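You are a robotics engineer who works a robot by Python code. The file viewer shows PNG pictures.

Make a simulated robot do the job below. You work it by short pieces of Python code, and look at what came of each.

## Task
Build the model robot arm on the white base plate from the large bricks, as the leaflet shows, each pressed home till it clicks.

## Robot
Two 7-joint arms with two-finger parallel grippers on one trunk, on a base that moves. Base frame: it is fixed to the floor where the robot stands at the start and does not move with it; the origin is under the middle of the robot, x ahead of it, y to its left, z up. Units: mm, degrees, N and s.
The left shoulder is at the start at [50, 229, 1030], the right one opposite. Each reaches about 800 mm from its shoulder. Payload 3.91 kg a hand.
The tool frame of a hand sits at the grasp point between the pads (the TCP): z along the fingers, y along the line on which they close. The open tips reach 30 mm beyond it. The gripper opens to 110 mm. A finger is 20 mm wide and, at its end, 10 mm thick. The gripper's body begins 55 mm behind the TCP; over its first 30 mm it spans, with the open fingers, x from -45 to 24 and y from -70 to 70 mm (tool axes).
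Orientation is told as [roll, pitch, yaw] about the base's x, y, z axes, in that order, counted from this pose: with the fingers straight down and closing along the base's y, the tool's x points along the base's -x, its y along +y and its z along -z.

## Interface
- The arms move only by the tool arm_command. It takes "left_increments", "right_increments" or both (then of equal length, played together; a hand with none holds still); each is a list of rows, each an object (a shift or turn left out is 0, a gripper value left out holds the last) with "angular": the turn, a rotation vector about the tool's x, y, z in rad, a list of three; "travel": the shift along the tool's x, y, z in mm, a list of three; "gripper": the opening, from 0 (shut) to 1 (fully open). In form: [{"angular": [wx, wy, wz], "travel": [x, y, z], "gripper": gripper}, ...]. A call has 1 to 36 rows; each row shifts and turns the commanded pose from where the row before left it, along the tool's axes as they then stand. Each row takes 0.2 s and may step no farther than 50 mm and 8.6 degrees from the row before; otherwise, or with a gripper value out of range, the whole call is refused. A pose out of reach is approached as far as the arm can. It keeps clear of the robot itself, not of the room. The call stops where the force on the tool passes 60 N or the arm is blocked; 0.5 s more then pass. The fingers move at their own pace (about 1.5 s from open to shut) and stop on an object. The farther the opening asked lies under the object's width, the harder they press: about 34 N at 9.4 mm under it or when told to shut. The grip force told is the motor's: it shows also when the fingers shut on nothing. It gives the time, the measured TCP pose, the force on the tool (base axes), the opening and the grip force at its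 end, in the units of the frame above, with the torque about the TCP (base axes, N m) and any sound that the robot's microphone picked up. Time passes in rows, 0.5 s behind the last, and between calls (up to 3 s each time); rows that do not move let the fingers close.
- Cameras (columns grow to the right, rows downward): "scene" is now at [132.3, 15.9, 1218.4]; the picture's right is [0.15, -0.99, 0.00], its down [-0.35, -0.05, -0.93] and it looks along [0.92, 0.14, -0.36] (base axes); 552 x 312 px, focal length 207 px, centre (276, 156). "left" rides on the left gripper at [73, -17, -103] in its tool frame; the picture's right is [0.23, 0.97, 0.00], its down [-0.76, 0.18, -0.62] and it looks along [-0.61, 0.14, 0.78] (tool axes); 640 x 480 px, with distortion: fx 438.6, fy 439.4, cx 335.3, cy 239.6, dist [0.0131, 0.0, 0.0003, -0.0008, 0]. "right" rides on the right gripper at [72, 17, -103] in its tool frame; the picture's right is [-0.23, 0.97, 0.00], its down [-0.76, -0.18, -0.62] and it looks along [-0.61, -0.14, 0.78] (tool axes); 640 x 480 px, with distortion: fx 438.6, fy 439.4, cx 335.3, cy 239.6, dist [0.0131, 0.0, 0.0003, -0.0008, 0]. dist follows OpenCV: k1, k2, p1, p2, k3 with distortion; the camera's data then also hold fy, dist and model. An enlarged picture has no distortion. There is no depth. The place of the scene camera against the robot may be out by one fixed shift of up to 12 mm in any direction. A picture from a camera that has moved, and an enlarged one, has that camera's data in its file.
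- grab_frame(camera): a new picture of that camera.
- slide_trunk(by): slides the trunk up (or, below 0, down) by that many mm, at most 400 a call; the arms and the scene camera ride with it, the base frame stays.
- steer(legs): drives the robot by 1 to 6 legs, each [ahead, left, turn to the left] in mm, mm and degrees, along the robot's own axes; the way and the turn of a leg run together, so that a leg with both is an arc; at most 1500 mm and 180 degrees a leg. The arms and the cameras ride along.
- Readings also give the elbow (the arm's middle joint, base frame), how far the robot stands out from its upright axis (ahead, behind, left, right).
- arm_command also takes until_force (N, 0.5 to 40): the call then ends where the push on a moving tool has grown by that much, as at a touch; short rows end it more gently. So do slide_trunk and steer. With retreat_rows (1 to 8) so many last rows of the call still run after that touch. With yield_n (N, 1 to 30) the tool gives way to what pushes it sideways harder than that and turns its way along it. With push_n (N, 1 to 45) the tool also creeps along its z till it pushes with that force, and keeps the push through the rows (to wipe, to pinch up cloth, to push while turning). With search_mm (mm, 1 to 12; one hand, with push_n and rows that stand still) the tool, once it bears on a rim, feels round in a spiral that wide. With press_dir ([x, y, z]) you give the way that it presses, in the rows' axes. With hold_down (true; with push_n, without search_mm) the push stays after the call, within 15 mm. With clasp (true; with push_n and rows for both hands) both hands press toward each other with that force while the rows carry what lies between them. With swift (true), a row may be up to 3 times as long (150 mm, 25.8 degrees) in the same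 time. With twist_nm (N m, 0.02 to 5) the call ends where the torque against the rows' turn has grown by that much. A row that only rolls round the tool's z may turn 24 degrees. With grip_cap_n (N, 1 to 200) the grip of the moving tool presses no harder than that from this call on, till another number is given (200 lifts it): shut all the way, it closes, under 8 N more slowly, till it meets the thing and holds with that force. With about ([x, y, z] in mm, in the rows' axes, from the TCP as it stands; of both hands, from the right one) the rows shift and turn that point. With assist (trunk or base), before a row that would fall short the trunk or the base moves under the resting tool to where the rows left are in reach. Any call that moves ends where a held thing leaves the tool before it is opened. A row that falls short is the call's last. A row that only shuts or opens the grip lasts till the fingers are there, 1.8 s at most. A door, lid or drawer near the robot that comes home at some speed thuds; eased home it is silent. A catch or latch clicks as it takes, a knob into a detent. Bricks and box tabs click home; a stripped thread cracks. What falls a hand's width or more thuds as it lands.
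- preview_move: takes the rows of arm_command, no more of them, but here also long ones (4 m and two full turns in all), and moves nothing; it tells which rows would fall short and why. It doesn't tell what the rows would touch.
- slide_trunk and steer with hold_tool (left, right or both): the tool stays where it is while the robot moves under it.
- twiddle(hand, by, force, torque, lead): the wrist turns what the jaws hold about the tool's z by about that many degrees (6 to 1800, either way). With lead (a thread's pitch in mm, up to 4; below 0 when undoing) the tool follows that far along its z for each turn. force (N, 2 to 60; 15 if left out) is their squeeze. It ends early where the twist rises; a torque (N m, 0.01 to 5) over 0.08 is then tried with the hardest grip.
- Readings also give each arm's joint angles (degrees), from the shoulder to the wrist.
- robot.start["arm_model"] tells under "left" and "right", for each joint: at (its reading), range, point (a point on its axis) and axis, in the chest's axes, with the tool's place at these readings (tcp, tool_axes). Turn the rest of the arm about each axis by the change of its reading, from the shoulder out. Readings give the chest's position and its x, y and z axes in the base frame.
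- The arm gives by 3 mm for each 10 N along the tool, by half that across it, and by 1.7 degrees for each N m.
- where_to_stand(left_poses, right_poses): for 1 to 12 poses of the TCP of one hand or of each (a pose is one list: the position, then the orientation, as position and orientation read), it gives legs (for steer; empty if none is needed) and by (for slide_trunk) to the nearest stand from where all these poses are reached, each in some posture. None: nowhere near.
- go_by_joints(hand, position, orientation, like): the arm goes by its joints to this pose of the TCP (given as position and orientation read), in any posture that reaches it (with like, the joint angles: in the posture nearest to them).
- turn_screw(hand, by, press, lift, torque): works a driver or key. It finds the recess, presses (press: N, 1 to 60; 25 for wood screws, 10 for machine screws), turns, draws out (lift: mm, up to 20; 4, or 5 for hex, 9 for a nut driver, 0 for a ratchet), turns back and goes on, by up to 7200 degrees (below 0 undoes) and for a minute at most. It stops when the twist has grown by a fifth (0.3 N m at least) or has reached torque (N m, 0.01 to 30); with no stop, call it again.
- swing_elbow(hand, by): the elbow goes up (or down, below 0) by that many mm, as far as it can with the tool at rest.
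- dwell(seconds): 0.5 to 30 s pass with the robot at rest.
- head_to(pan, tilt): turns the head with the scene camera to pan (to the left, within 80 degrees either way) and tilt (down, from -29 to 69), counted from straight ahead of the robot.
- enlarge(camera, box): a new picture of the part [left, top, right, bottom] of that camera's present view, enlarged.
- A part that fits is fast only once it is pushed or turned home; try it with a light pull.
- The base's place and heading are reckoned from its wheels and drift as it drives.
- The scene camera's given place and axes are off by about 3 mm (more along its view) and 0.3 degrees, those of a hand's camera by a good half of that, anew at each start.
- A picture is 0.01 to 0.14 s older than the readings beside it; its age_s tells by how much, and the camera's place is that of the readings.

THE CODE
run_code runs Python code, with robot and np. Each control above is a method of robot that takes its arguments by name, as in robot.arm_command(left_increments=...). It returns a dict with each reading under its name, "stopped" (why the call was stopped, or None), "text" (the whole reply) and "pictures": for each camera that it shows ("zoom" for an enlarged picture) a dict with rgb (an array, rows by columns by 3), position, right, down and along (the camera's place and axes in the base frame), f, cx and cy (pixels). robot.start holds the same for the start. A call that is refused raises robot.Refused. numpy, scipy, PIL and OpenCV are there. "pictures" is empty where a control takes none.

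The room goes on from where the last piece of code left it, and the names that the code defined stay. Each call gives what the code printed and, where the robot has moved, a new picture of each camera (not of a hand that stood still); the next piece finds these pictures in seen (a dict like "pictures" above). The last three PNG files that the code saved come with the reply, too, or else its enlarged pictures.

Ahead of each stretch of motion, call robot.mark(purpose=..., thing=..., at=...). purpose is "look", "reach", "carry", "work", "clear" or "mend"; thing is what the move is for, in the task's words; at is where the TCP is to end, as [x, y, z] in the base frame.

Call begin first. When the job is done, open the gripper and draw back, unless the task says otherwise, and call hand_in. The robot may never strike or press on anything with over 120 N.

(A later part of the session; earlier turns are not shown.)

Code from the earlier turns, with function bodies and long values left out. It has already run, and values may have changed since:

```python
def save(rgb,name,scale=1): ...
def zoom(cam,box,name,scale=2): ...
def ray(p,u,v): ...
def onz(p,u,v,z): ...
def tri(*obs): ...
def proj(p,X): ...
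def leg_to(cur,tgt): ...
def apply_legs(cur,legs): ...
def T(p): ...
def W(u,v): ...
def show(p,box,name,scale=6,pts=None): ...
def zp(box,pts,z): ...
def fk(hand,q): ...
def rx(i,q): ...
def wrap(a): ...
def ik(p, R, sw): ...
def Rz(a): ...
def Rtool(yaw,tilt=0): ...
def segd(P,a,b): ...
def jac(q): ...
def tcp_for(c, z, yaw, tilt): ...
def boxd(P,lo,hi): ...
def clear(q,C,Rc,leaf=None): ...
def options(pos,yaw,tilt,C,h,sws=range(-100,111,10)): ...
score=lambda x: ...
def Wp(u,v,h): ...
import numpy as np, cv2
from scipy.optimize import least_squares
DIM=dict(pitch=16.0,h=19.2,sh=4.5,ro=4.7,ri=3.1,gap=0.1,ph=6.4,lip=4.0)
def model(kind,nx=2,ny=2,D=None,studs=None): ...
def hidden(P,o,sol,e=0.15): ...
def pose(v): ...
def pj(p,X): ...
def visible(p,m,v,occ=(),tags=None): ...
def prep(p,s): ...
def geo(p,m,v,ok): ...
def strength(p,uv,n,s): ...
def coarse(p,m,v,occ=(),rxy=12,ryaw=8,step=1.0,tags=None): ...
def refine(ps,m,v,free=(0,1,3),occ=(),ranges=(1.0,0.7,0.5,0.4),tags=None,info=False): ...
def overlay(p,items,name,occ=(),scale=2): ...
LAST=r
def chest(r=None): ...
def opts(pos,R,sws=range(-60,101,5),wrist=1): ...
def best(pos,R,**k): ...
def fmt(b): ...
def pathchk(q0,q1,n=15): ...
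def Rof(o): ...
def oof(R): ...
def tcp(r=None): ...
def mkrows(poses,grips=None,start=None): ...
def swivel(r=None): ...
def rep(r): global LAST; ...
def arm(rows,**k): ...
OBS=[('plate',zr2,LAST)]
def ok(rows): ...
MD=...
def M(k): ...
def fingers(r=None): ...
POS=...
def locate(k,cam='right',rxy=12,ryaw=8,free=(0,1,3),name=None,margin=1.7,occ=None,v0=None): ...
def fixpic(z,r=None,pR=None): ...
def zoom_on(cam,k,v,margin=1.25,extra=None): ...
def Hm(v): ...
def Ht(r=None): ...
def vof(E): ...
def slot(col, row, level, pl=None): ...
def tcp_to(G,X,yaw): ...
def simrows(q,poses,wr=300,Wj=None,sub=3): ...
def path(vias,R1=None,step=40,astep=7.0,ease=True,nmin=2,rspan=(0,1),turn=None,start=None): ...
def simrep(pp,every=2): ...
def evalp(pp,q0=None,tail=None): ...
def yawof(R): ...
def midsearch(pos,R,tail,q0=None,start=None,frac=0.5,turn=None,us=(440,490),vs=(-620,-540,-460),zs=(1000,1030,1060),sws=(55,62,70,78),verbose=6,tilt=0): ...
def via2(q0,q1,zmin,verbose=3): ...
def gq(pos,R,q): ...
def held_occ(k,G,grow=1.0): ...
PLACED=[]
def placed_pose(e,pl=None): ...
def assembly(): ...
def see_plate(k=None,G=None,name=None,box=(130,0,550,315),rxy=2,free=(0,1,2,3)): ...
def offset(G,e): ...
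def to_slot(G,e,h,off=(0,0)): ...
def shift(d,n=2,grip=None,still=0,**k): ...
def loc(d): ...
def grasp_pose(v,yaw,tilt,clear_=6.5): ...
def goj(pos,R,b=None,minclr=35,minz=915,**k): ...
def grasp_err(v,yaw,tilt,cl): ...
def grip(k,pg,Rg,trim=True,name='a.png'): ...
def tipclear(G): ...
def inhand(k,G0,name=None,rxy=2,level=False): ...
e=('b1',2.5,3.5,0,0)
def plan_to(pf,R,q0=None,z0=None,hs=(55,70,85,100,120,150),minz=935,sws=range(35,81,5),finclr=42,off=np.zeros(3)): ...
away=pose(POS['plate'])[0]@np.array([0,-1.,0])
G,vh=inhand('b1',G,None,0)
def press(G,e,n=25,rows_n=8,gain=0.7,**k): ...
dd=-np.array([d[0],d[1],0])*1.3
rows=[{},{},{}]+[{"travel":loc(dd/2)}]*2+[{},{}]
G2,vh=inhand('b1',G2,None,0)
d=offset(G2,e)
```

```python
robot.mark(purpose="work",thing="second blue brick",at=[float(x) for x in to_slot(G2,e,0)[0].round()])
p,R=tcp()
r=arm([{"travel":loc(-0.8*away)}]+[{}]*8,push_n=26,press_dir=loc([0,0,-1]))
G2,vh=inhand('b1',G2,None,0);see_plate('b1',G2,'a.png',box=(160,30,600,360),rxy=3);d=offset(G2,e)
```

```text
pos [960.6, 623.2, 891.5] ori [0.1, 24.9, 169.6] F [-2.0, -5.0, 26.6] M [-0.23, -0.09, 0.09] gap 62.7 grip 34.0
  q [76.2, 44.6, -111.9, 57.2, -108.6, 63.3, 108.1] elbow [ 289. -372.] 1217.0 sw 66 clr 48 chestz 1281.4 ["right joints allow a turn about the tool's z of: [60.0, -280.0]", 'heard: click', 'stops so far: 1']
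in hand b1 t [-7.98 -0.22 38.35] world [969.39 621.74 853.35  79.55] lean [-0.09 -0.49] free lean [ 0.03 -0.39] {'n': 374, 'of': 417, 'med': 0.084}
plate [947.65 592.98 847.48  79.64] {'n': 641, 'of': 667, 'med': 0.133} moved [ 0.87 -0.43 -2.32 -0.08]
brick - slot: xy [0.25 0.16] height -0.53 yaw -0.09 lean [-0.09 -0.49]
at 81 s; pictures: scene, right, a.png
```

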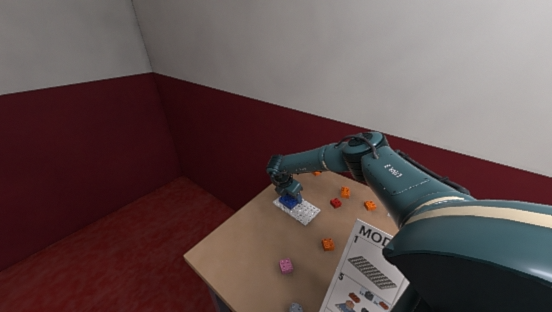

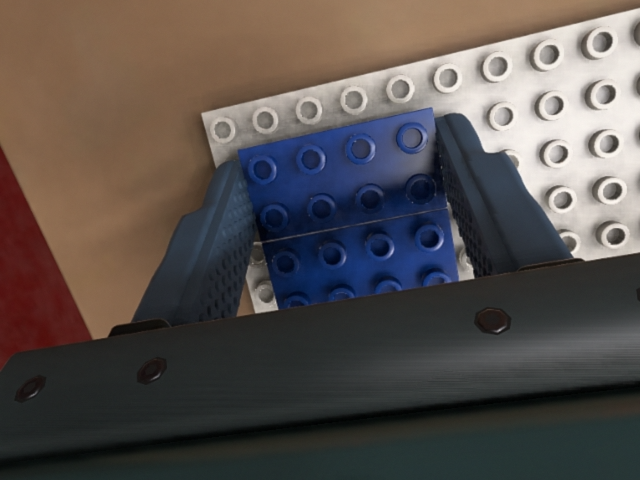

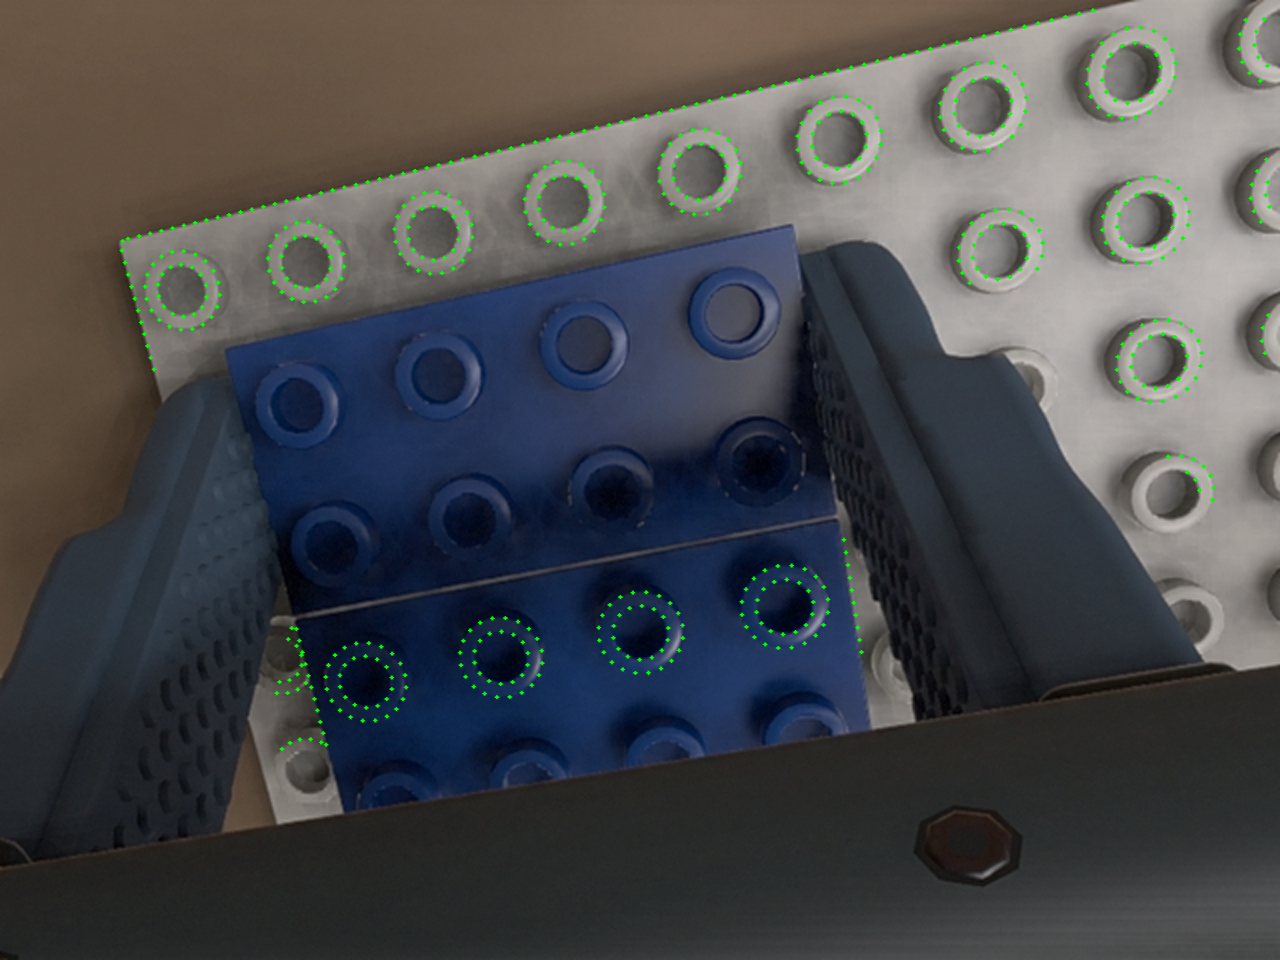

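```python
def pull(k,G,e,extra=2.5,c=0.55,box=(130,0,550,315)):
    Ep=np.linalg.inv(Ht())@Hm(POS['plate']);z0=tcp()[0][2];F=LAST['right_contact_force'][2];keep=POS['plate'].copy()
    a=robot.grab_frame(camera='right')['pictures']['right']['rgb']
    r=shift([0,0,c*F+extra],3,still=2)
    POS['plate']=vof(Ht()@Ep)[:4];see_plate(k,G,box=box,rxy=0);d=offset(G,e)
    print('rose',round(tcp()[0][2]-z0,1),'mean F',r.get('right_mean force'));return POS['plate'][2]-848.8
up=pull('b1',G2,e,box=(160,30,600,360));print(up)
```

```text
pos [961.3, 621.9, 896.4] ori [0.0, 24.3, 169.7] F [-0.4, 0.6, -0.7] M [-0.01, -0.03, -0.02] gap 62.7 grip 33.7
  q [77.2, 45.9, -111.7, 59.4, -108.7, 64.0, 108.4] elbow [ 297. -379.] 1224.9 sw 66 clr 51 chestz 1280.9 ["right joints allow a turn about the tool's z of: [60.0, -280.0]", 'stops so far: 1']
plate [948.06 591.8  852.08  79.77] {'n': 646, 'of': 669, 'med': 0.147} moved [ 0.08  0.   -0.33 -0.01]
brick - slot: xy [0.22 0.14] height -0.32 yaw -0.075 lean [0.11 0.08]
rose 4.9 mean F [-0.11, 0.31, -0.77]
3.2833111054171695
at 82 s; pictures: scene, right, left, 285_zoom.png
```

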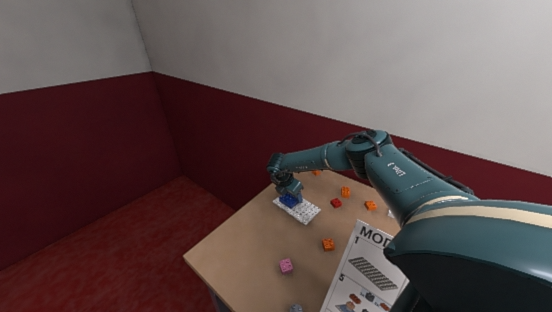

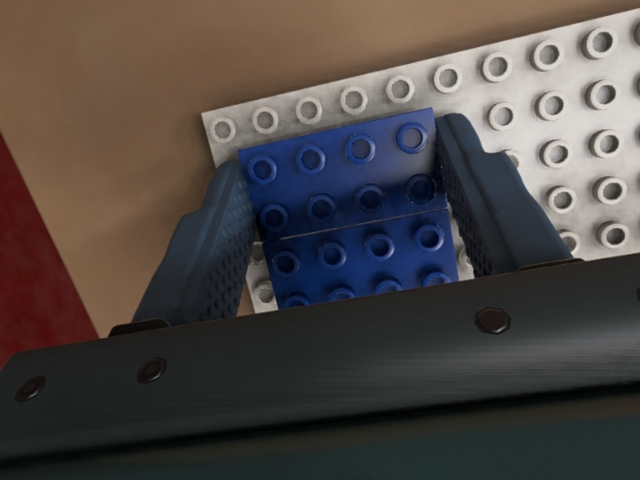

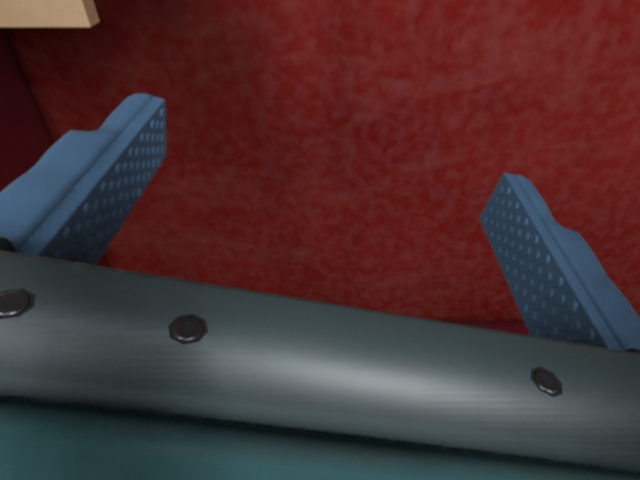

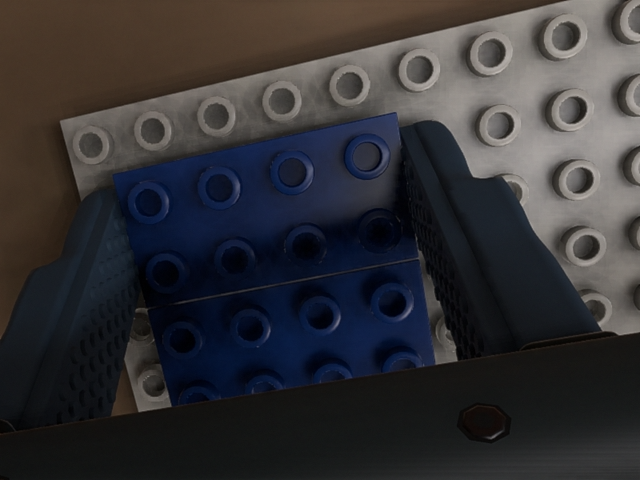

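```python
def release(up,g1,nxt=None,R1=None,g2=None,rise=55,turn=None,minclr=38,via=None,rs=0.0):
    """set down, open a little, rise, and (if given) flow on to the next hover"""
    p,R=tcp();pd=p-[0,0,up];poses=[(pd,R),(pd,R),(pd,R),(pd+[0,0,10],R),(pd+[0,0,28],R)];gr=[None,None,g1,None,None]
    vias=[pd+[0,0,rise]]+(via or [])+([nxt] if nxt is not None else [])
    pp=path(vias,R1,start=(pd+[0,0,28],R),step=32,turn=turn,rspan=(rs,1));poses+=pp;gr+=[g2]*len(pp)
    o=simrows(LAST['right_joint angles'],poses);q=o[-1][0];print('rows',len(poses),'min clr',round(min(x[1] for x in o)),'end',q.round(),'sw',round(o[-1][2]))
    rows=mkrows(poses,gr);rows[1]={};rows[2]={"gripper":g1}
    return rows,o
def after(q,pf,R,pos):
    o=simrows(q,[(pos+(pf-pos)*s,R) for s in (.33,.66,1)],sub=2);print('  then down:',o[-1][0].round(),'clr',round(min(x[1] for x in o)),'sw',round(o[-1][2]));return min(x[1] for x in o)
pg,Rg=grasp_pose(POS['red'],POS['red'][3]-180,0);ph=pg+[0,0,60]
rows,o=release(up+0.3,0.68,ph,Rg,0.5,rise=62,rs=0.1);c=after(o[-1][0],pg,Rg,ph);print(ok(rows))
```

```text
rows 20 min clr 49 end [  79.   73. -106.   61.  -79.   66.   -2.] sw 68
  then down: [  70.   67. -107.   52.  -74.   58.   -6.] clr 61 sw 61
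True
at 82 s; pictures: scene
```

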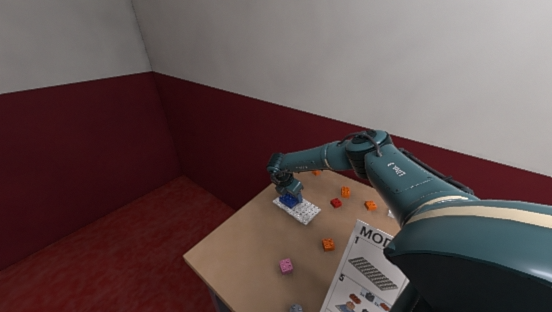

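```python
def do_release(rows,thing,nxt,at):
    robot.mark(purpose="clear",thing=thing,at=[float(x) for x in (tcp()[0]+[0,0,25]).round()]);r=arm(rows[:5])
    if len(rows)>5:
        robot.mark(purpose="reach",thing=nxt,at=[float(x) for x in np.round(at)]);r=arm(rows[5:])
    POS['plate'][2]=848.8;return r
r=do_release(rows,"second blue brick","red brick",pg);PLACED.append(e)
v,z,im=locate('red',rxy=10,ryaw=6,margin=1.6,free=(0,1,3),name='a.png');print(refine(z,M('red'),v,(0,1,2,3),fingers()))
```

```text
pos [960.3, 622.6, 918.7] ori [0.1, 24.6, 169.7] F [-1.5, -0.3, 0.2] M [0.02, 0.03, 0.01] gap 74.4 grip 0.0
  q [79.8, 47.9, -111.3, 63.1, -109.3, 66.9, 108.8] elbow [ 300. -385.] 1234.1 sw 68 clr 60 chestz 1281.0 ["right joints allow a turn about the tool's z of: [60.0, -280.0]", 'stops so far: 1']
pos [1040.5, 471.2, 945.0] ori [0.0, -0.1, -120.1] F [0.3, 0.2, -0.3] M [-0.01, 0.03, 0.02] gap 55.2 grip 0.1
  q [77.3, 73.1, -102.8, 61.4, -80.8, 66.5, -1.2] elbow [ 349. -509.] 1252.4 sw 70 clr 77 chestz 1281.0 ["right joints allow a turn about the tool's z of: [170.0, -170.0]", 'stops so far: 1']
red [1042.31  469.26  848.     58.85] {'n': 243, 'of': 269, 'med': 0.12}
(array([1041.95106177,  468.79885427,  846.55506958,   58.80153159]), {'n': 251, 'of': 269, 'med': 0.109})
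at 88 s; pictures: scene, right, a.png
```

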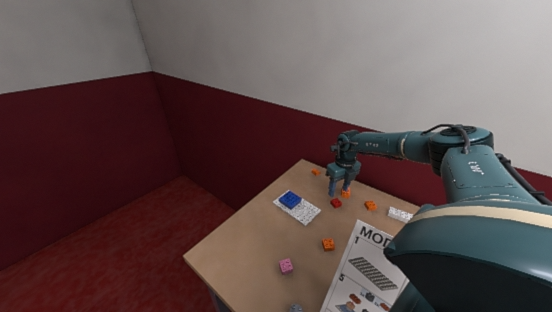

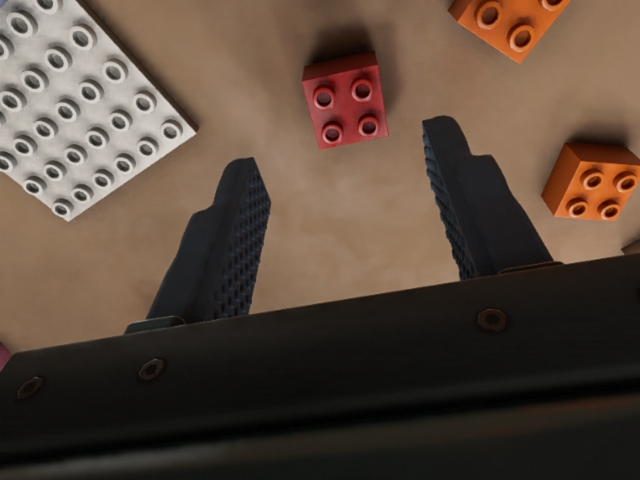

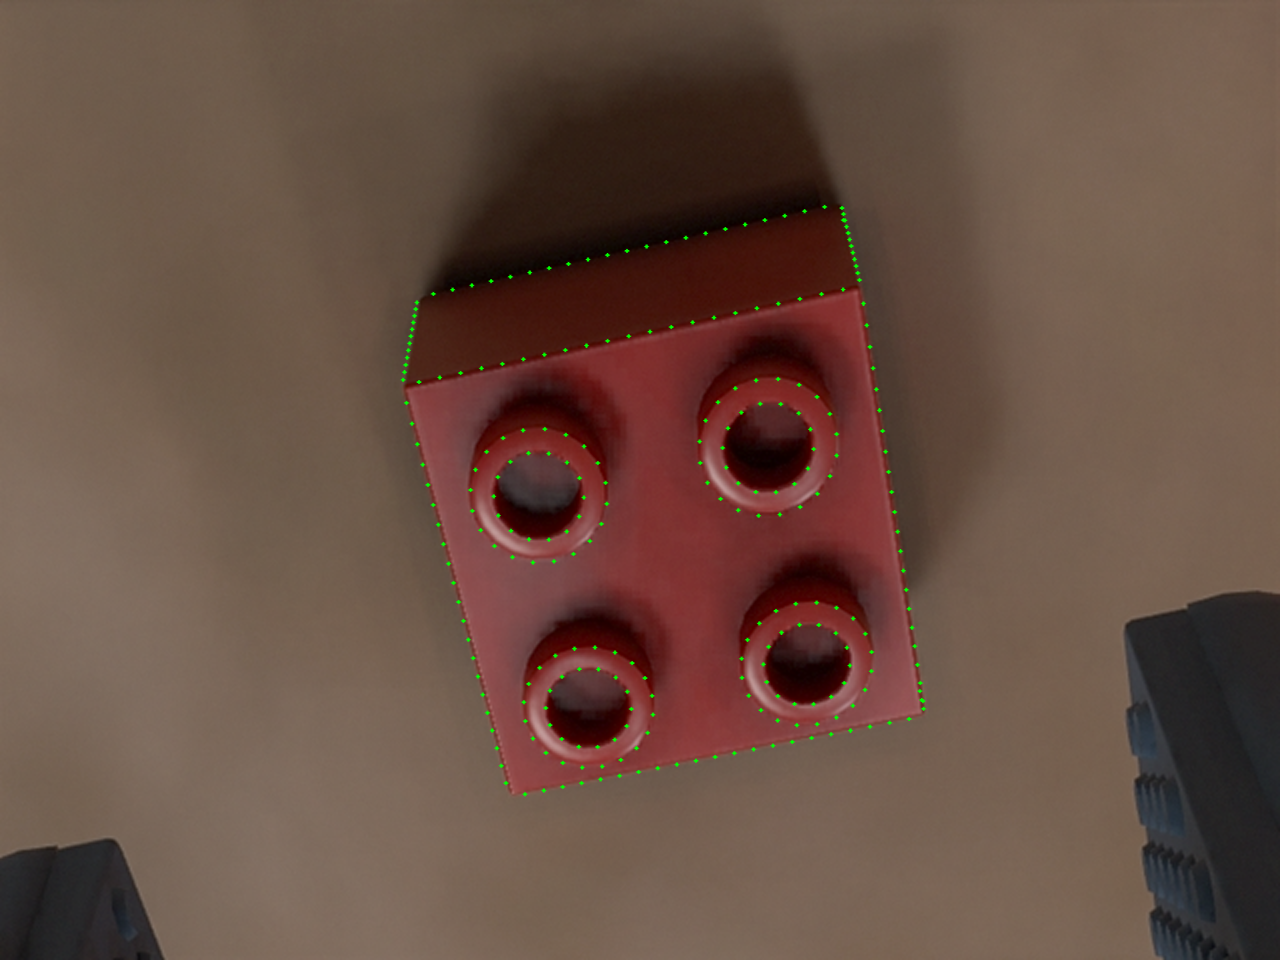

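```python
POS['red']=v.copy()
v_,z_,im=locate('o1',rxy=10,ryaw=6);POS['o1']=v_
def descend(k,yawoff,tilt=0,cl=6.5,name='a.png',minclr=35):
    v=POS[k];pg,Rg=grasp_pose(v,v[3]+yawoff,tilt,cl);pp=path([pg],Rg,step=22);o=simrows(LAST['right_joint angles'],pp);rows=mkrows(pp)
    print('sim clr',round(min(x[1] for x in o)),o[-1][0].round())
    assert min(x[1] for x in o)>minclr and ok(rows)
    arm(rows);v,z,im=locate(k,rxy=3,ryaw=2,margin=1.15,free=(0,1,2,3),name=name);POS[k]=v
    return (*grasp_err(v,v[3]+yawoff,tilt,cl),z)
pg,Rg,zred=descend('red',-180)
def fitdims(z,k,v,occ,keys=('gap','ro','ri','sh','h'),D0=None):
    D=dict(D0 or DIM);v=np.array(v,float)
    for it in range(3):
        m=model(*MD[k],D=D);v,s,obs=refine(z,m,v,(0,1,2,3),occ,ranges=(.5,),info=True);p,okk,q,n,w,sc=obs[0]
        base=m['P'];dP=[]
        for kk in keys:
            D2=dict(D);D2[kk]+=1e-3;P2=model(*MD[k],D=D2)['P'];dP.append((P2-base)/1e-3)
        dP=np.array(dP)
        def res(x):
            R,t=pose(np.r_[x[:4],v[4:]]);P=(base+np.tensordot(x[4:],dP,1))[okk];return ((pj(p,P@R.T+t)-q)*n).sum(1)/sc*w
        x=least_squares(res,np.r_[v[:4],np.zeros(len(keys))],loss='cauchy',f_scale=0.1).x;v[:4]=x[:4]
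        for kk,dx in zip(keys,x[4:]): D[kk]+=dx
    print(k,v.round(2),{kk:round(float(D[kk]),2) for kk in keys},'med',np.median(abs(res(x))).round(3));return D
fitdims(zred,'red',POS['red'],fingers())
for k,z,rr,v in [o for o in OBS[1:] if o[0] in('b2','b1','red')]:
    try: fitdims(z,k,POS[k] if k!='red' else v,fingers(rr)) if False else fitdims(z,k,refine(z,M(k),coarse(z,M(k),v,fingers(rr),4,0,.5),(0,1,2,3),fingers(rr))[0],fingers(rr))
    except Exception as ex: print(k,ex)
```

```text
o1 [1103.31  354.55  848.     41.89] {'n': 245, 'of': 262, 'med': 0.121}
sim clr 59 [  69.   67. -104.   52.  -75.   59.   -5.]
pos [1041.7, 469.3, 884.0] ori [0.2, 0.1, -121.2] F [0.1, -0.7, -0.4] M [0.01, -0.02, 0.01] gap 55.2 grip 0.1
  q [69.5, 66.9, -105.8, 52.7, -74.1, 57.7, -4.4] elbow [ 339. -485.] 1229.8 sw 61 clr 62 chestz 1283.5 ["right joints allow a turn about the tool's z of: [180.0, -160.0]", 'stops so far: 1']
red [1042.21  468.32  847.78   58.87] {'n': 259, 'of': 272, 'med': 0.122}
to grasp (tool) [-0.57  0.95 -0.28] base [ 0.51 -0.98  0.28] turn [ 0.2  -0.1  -0.07]
red [1043.02  469.23  849.67   58.94] {'gap': 0.44, 'ro': 4.61, 'ri': 3.08, 'sh': 4.2, 'h': 19.44} med 0.045
b2 [983.9    7.74 849.3  -23.63] {'gap': 0.28, 'ro': 4.58, 'ri': 2.98, 'sh': 4.13, 'h': 19.23} med 0.056
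b1 [1150.87   10.14  836.45   88.3 ] {'gap': -0.7, 'ro': 5.43, 'ri': 5.46, 'sh': 4.57, 'h': 19.53} med 0.037
b2 [984.09   7.3  849.66 -23.62] {'gap': 0.24, 'ro': 4.62, 'ri': 2.96, 'sh': 4.28, 'h': 18.81} med 0.047
b2 [984.43   7.71 848.71 -23.57] {'gap': 0.23, 'ro': 4.63, 'ri': 2.95, 'sh': 4.25, 'h': 19.13} med 0.041
b1 [1138.55   12.26  837.12   88.39] {'gap': 0.12, 'ro': 4.63, 'ri': 2.98, 'sh': 5.17, 'h': 30.57} med 0.047
b1 [ 1.139670e+03  1.288000e+01 -2.824669e+04  8.833000e+01] {'gap': 0.19, 'ro': 4.65, 'ri': 2.98, 'sh': 4.91, 'h': 29114.87} med 8.526
red [1042.69  469.69  849.14   58.84] {'gap': 0.39, 'ro': 4.57, 'ri': 3.05, 'sh': 4.01, 'h': 19.63} med 0.048
red [1043.02  469.23  849.67   58.94] {'gap': 0.44, 'ro': 4.61, 'ri': 3.08, 'sh': 4.2, 'h': 19.44} med 0.045
at 89 s; pictures: scene, right, a.png
```

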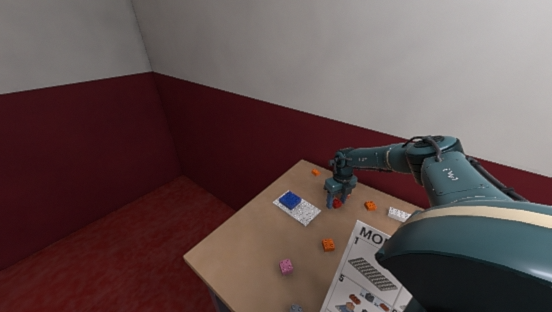

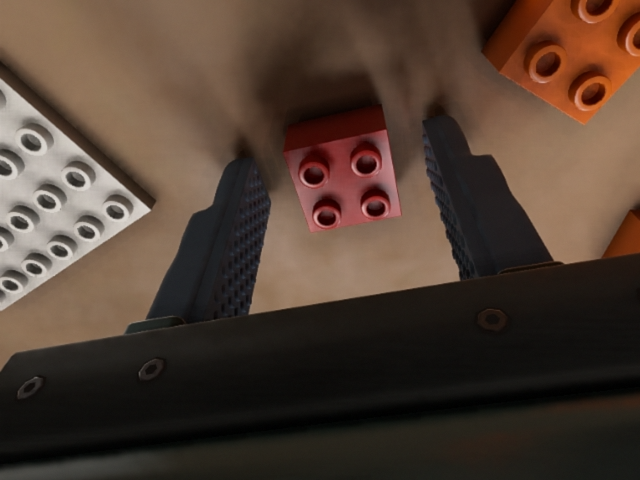

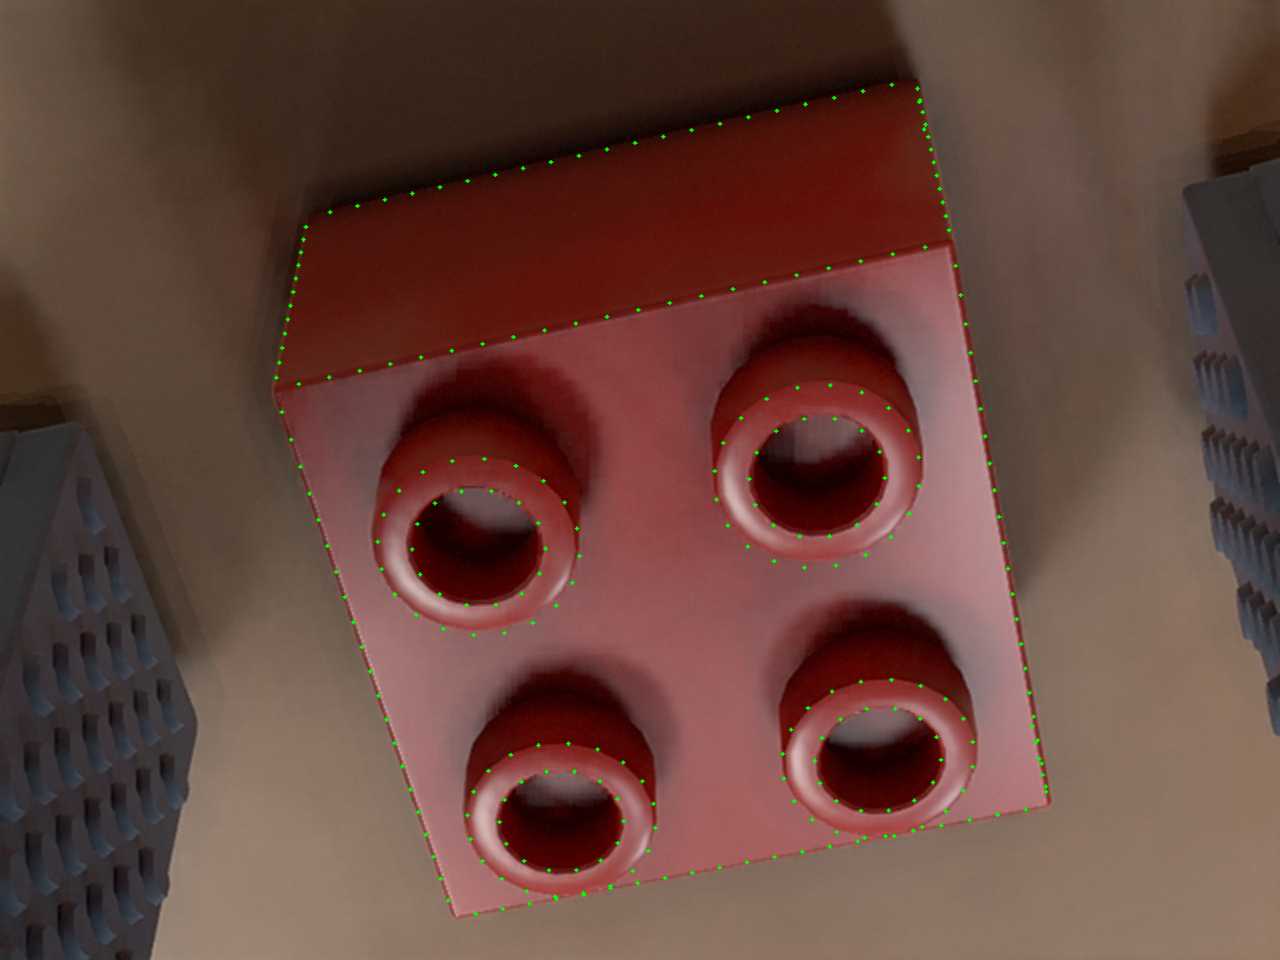

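```python
DIM.update(gap=0.3,ro=4.62,ri=3.0,sh=4.25,h=19.2)
v,s=refine(zred,M('red'),POS['red'],(0,1,2,3),fingers());print(v.round(2),s);POS['red']=v
ZT=849.2
for k in POS:
    if k!='red': POS[k][2]=ZT
v_,z_,im=locate('o23',rxy=10,ryaw=6,name='b.png');POS['o23']=v_
def grip(k,pg,Rg,trim=True,name='a.png'):
    p,R=tcp();rows=(mkrows([(pg,Rg)]) if trim else [])+[{"gripper":0.0},{}]
    arm(rows);G0=np.linalg.inv(Ht())@Hm(POS[k]);G,vh=inhand(k,G0,name,level=True);tipclear(G);return G
pg,Rg=grasp_err(v,v[3]-180,0,6.3)
G=grip('red',pg,Rg)
```

```text
[1042.75  468.92  849.23   58.87] {'n': 252, 'of': 267, 'med': 0.096}
o23 [1123.53  457.62  849.2    17.45] {'n': 159, 'of': 161, 'med': 0.123}
to grasp (tool) [ 0.22  1.1  -1.53] base [ 1.05 -0.38  1.53] turn [ 0.2  -0.1  -0.07]
pos [1043.3, 468.8, 885.7] ori [0.2, 0.2, -121.2] F [0.4, -0.4, 1.9] M [-0.03, 0.01, -0.02] gap 30.3 grip 33.8
  q [69.8, 67.1, -105.6, 52.8, -74.3, 58.0, -4.5] elbow [ 338. -486.] 1230.9 sw 62 clr 63 chestz 1283.6 ["right joints allow a turn about the tool's z of: [180.0, -160.0]", 'stops so far: 1']
in hand red t [ 0.06 -0.15 37.1 ] world [1043.38  468.97  848.6    58.53] lean [0. 0.] free lean [-0.01 -0.41] {'n': 225, 'of': 248, 'med': 0.082}
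tip corners above underside [7.07 7.14] along brick [-0.08 -0.13]
at 90 s; pictures: scene, right, b.png, a.png
```

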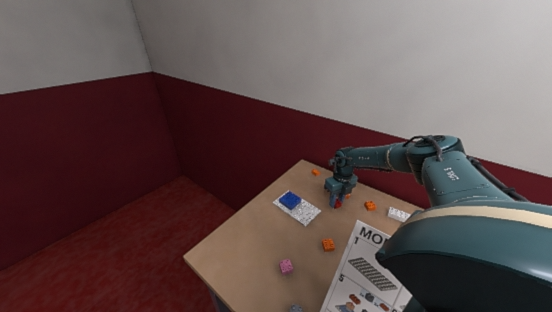

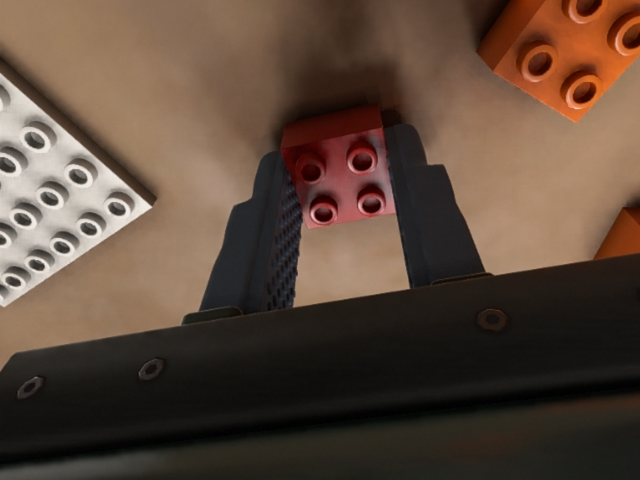

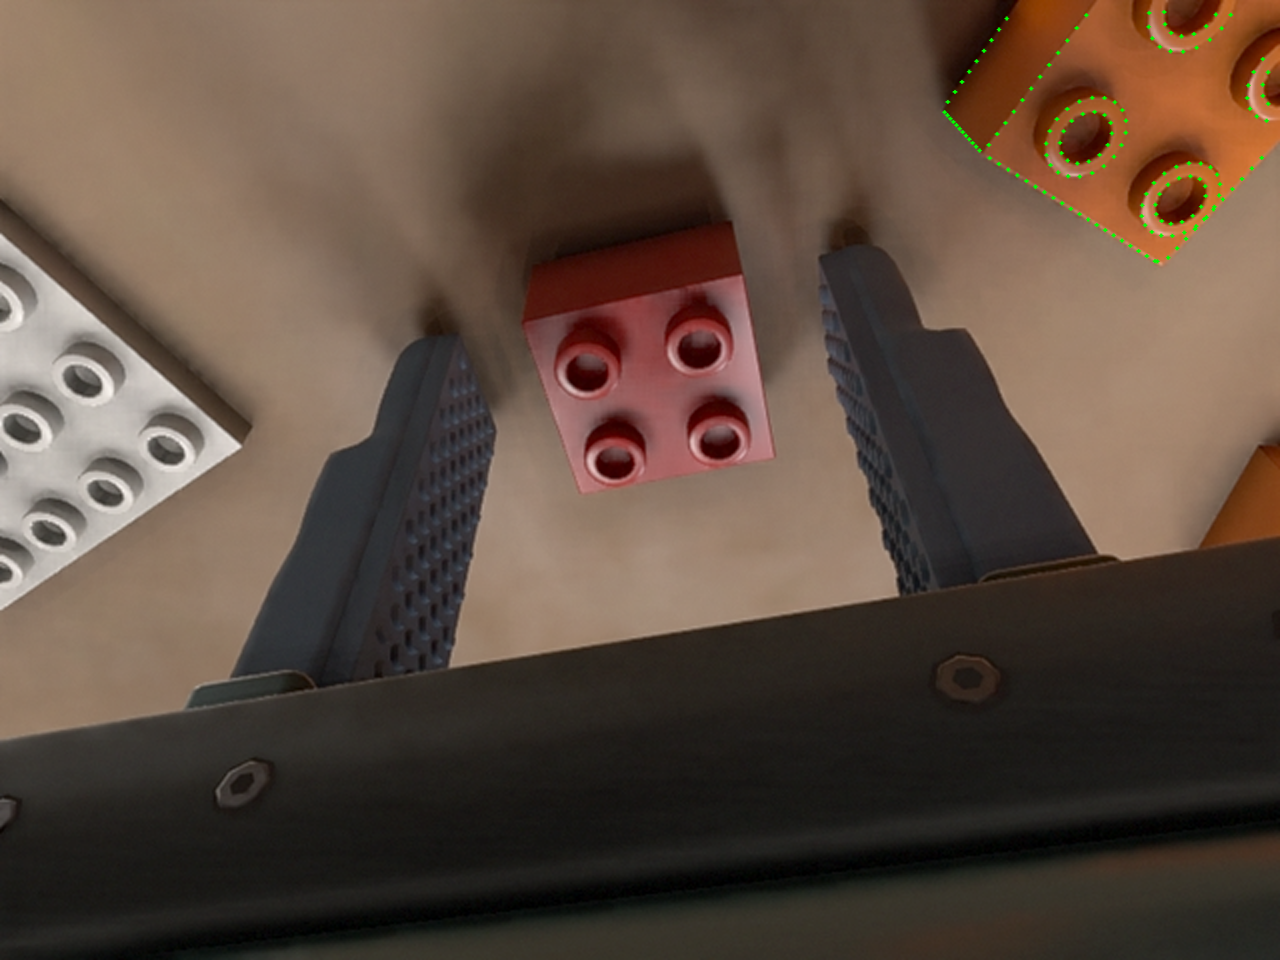

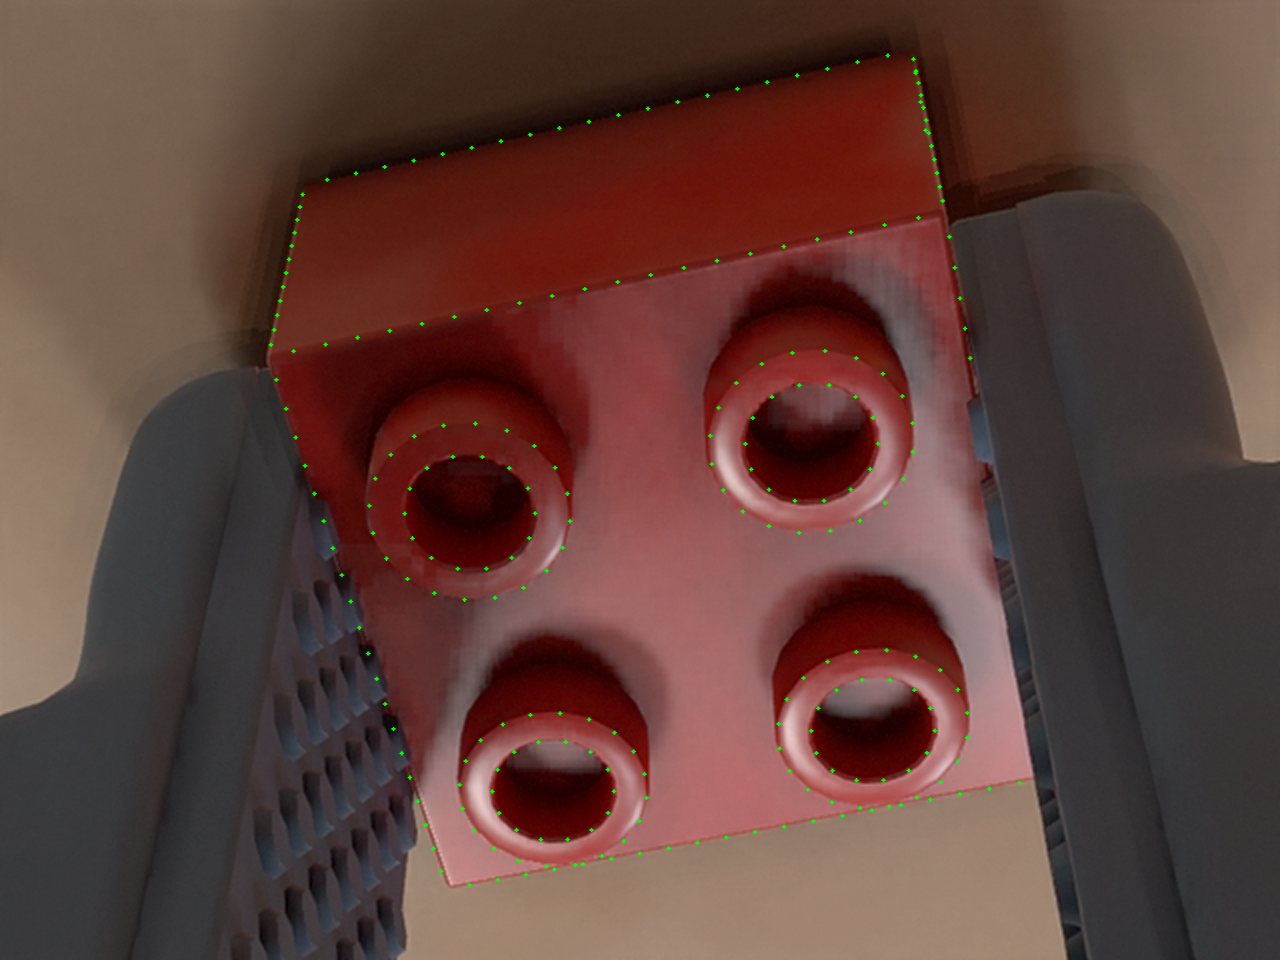

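```python
def carry_rows(G,e,h=10,lift=45,over=None,turn=None,via=None):
    p,R=tcp();pf,Rf=to_slot(G,e,h);top=max(p[2]+lift,pf[2]+(over or 25))
    vias=[p+[0,0,lift*0.7]]+(via or [np.r_[(p[:2]+pf[:2])/2,top+5]])+[np.r_[pf[:2],pf[2]+(over or 25)*0.8],pf]
    pp=path(vias,Rf,step=28,turn=turn,rspan=(0.12,0.88));o=simrows(LAST['right_joint angles'],pp+[(pf-[0,0,h],Rf)])
    print('rows',len(pp),'min clr',round(min(x[1] for x in o)),'end',o[-1][0].round(),'sw',round(o[-1][2]),'err',round(max(x[3] for x in o),1));return mkrows(pp),min(x[1] for x in o)
e=('red',7.5,2.5,0,0)
robot.mark(purpose="carry",thing="red brick",at=[float(x) for x in to_slot(G,e,0)[0].round()])
rows,c=carry_rows(G,e,9)
if c>35 and ok(rows):
    r=arm(rows);G,vh=inhand('red',G,None,0);see_plate('red',G,'a.png',rxy=4);d=offset(G,e)
```

```text
rows 10 min clr 67 end [  75.   63. -107.   71.  -87.   59.   -0.] sw 68 err 0.1
pos [940.7, 543.1, 900.1] ori [-0.1, 0.0, -99.5] F [0.6, 0.6, -0.7] M [-0.01, 0.02, 0.02] gap 30.3 grip 33.5
  q [78.1, 64.4, -109.2, 72.6, -85.7, 59.9, -0.5] elbow [ 333. -462.] 1239.1 sw 68 clr 68 chestz 1278.5 ["right joints allow a turn about the tool's z of: [170.0, -170.0]", 'stops so far: 1']
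in hand red t [ 0.16 -0.13 37.01] world [940.53 543.29 863.09  80.21] lean [-0.15  0.33] free lean [-0.35 -0.19] {'n': 219, 'of': 248, 'med': 0.071}
plate [947.87 591.84 848.46  79.81] {'n': 640, 'of': 686, 'med': 0.083} moved [-0.19  0.04 -0.74  0.03]
brick - slot: xy [ 1.16 -1.3 ] height 8.22 yaw 0.405 lean [-0.15  0.33]
at 92 s; pictures: scene, right, a.png
```

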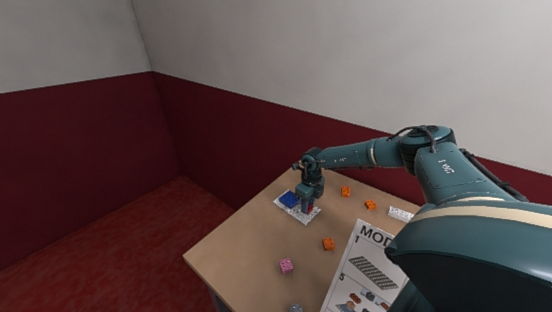

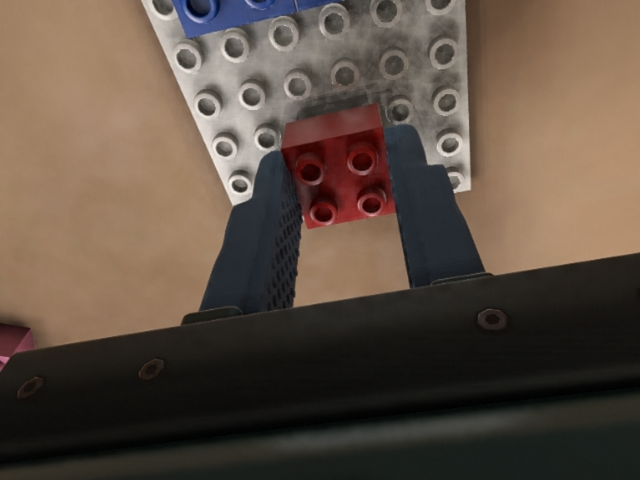

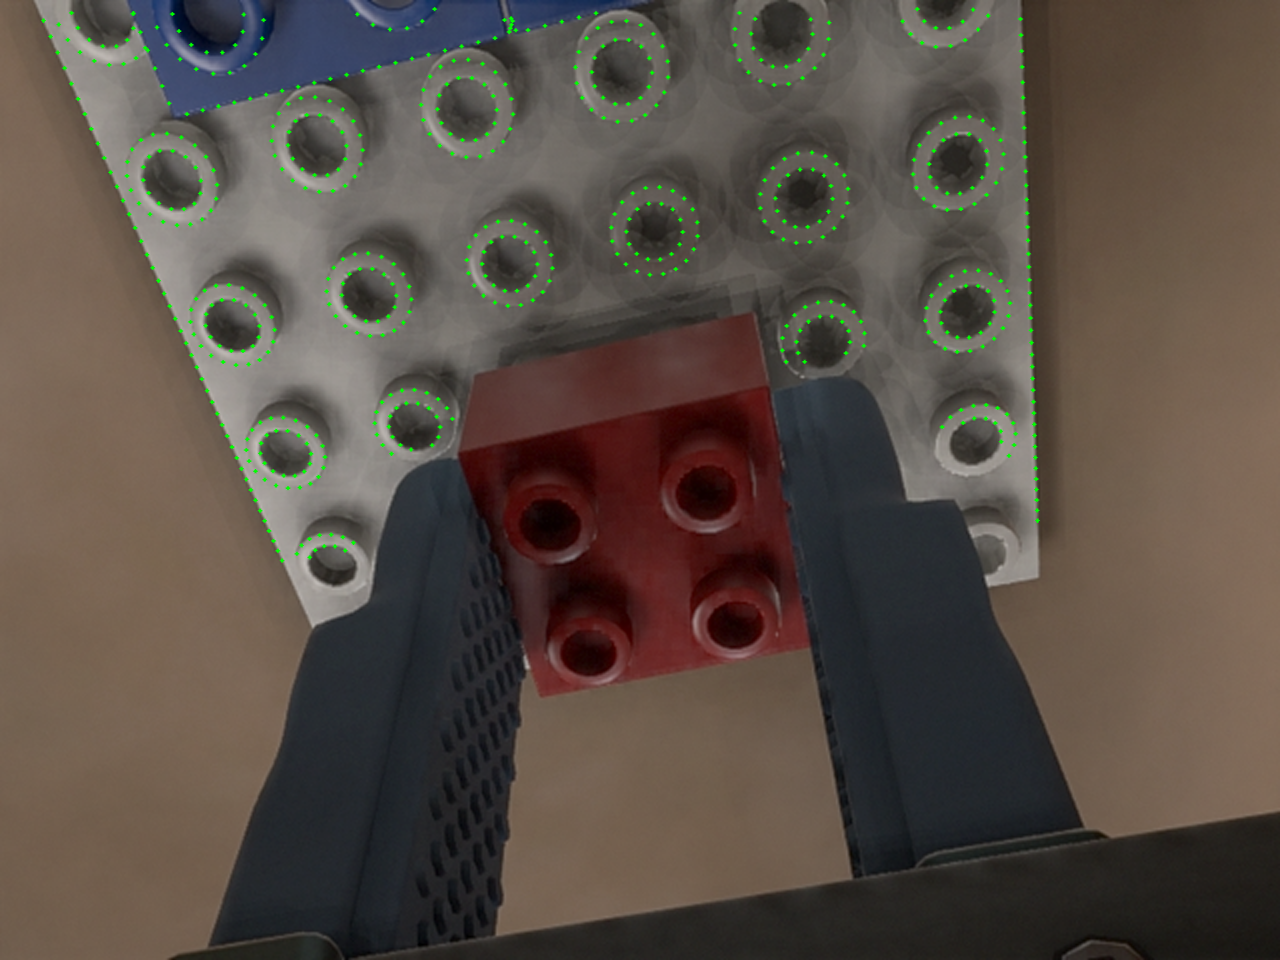

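```python
def align(k,G,e,h=5.6,tol=0.5,box=(130,0,550,315),tries=3,name='a.png'):
    for i in range(tries):
        d=offset(G,e) if i==0 else d
        if np.linalg.norm(d[:2])<tol and d[2]<h+3.2: break
        pf,Rf=to_slot(G,e,h if i==0 else max(5.3,min(d[2],h)));p,R=tcp();g=0.9 if i==0 else 0.7
        pf[:2]=p[:2]+g*(pf[:2]-p[:2])
        if i>0: Rf=R
        arm(mkrows([(pf,Rf)])+[{}]);see_plate(k,G,name,box=box,rxy=2);d=offset(G,e)
    return d
def seat(k,G,e,n=24,box=(130,0,550,315),gain=0.5,rows_n=7):
    robot.mark(purpose="work",thing=NAMES[k],at=[float(x) for x in to_slot(G,e,0)[0].round()])
    r=press(G,e,n,rows_n,gain);G2,vh=inhand(k,G,None,0);see_plate(k,G2,'a.png',box=box,rxy=3);d=offset(G2,e);return G2,d,'click' in r['text']
NAMES=dict(red='red brick',black='black brick',round1='grey round brick',round2='grey round brick',o1='orange 2x2 brick',o3='orange 2x2 brick',o23='orange 2x3 brick',g26='long 2x6 brick',slope1='orange slope brick',slope2='orange slope brick')
d=align('red',G,e)
if np.linalg.norm(d[:2])<0.55: G2,d,clicked=seat('red',G,e);print(clicked)
```

```text
brick - slot: xy [ 1.16 -1.3 ] height 8.22 yaw 0.405 lean [-0.15  0.33]
pos [938.0, 546.1, 899.5] ori [0.3, 0.4, -100.1] F [0.0, -1.0, 0.6] M [0.02, 0.0, -0.03] gap 30.3 grip 34.1
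  q [78.0, 64.2, -109.3, 73.0, -86.4, 59.3, 0.8] elbow [ 336. -462.] 1241.5 sw 68 clr 67 chestz 1278.5 ["right joints allow a turn about the tool's z of: [170.0, -170.0]", 'stops so far: 1']
plate [946.85 593.09 849.41  79.65] {'n': 643, 'of': 692, 'med': 0.094} moved [-1.02  1.25  0.94 -0.16]
brick - slot: xy [-0.1   0.63] height 6.68 yaw -0.04 lean [ 0.18 -0.13]
pos [938.7, 544.7, 898.3] ori [0.2, 0.3, -100.0] F [0.3, -0.8, -0.3] M [0.0, 0.01, 0.01] gap 30.3 grip 33.9
  q [77.8, 64.2, -109.4, 73.2, -86.4, 59.1, 1.0] elbow [ 336. -462.] 1241.5 sw 68 clr 67 chestz 1278.5 ["right joints allow a turn about the tool's z of: [170.0, -170.0]", 'stops so far: 1']
plate [948.21 592.01 849.2   79.77] {'n': 636, 'of': 690, 'med': 0.089} moved [ 1.36 -1.08 -0.2   0.12]
brick - slot: xy [-0.93  0.28] height 5.68 yaw -0.055 lean [ 0.1  -0.02]
pos [938.8, 544.2, 898.6] ori [0.2, 0.3, -100.1] F [0.1, -0.3, -1.2] M [0.0, 0.0, -0.02] gap 30.3 grip 34.3
  q [77.8, 64.2, -109.3, 72.8, -86.2, 59.2, 0.6] elbow [ 336. -466.] 1239.4 sw 68 clr 67 chestz 1278.5 ["right joints allow a turn about the tool's z of: [170.0, -170.0]", 'stops so far: 1']
plate [946.75 592.1  849.61  79.75] {'n': 644, 'of': 687, 'med': 0.091} moved [-1.46  0.09  0.41 -0.01]
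brick - slot: xy [ 0.65 -0.32] height 5.57 yaw -0.14 lean [ 0.1  -0.02]
at 94 s; pictures: scene, a.png
```

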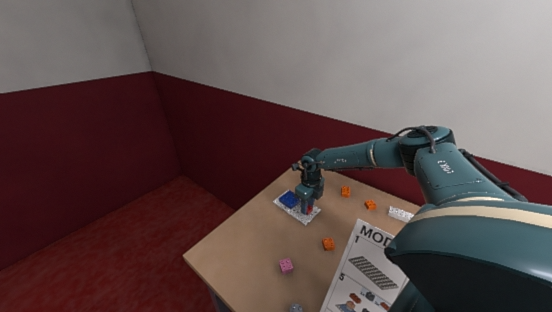

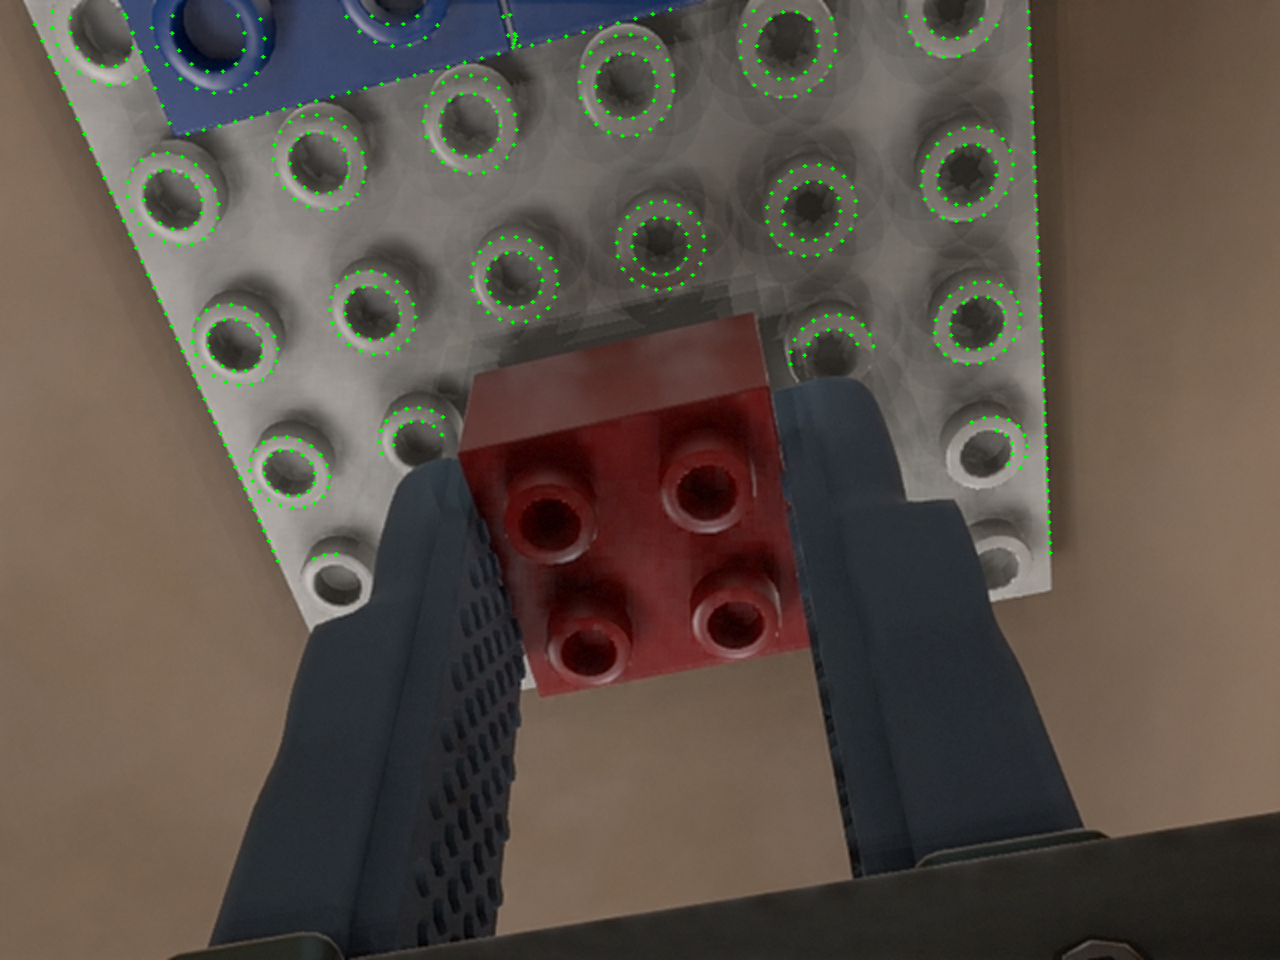

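```python
see_plate('red',G,None,rxy=2);d=offset(G,e)
r=rep(robot.dwell(seconds=0.5))
see_plate('red',G,None,rxy=2);d=offset(G,e)
```

```text
plate [946.75 592.1  849.61  79.75] {'n': 642, 'of': 687, 'med': 0.092} moved [ 0. -0. -0. -0.]
brick - slot: xy [ 0.65 -0.32] height 5.57 yaw -0.14 lean [ 0.1  -0.02]
pos [938.6, 544.3, 898.5] ori [0.2, 0.3, -100.0] F [0.1, -0.7, -0.1] M [0.0, 0.0, 0.02] gap 30.3 grip 34.3
  q [77.8, 64.2, -109.3, 72.9, -86.3, 59.2, 0.7] elbow [ 336. -466.] 1239.4 sw 68 clr 67 chestz 1278.5 ['stops so far: 1']
plate [946.75 592.04 849.62  79.8 ] {'n': 639, 'of': 688, 'med': 0.091} moved [-0.   -0.06  0.01  0.05]
brick - slot: xy [ 0.41 -0.15] height 5.47 yaw -0.09 lean [ 0.1  -0.02]
at 94 s; pictures: scene, 320_zoom.png, 322_zoom.png
```

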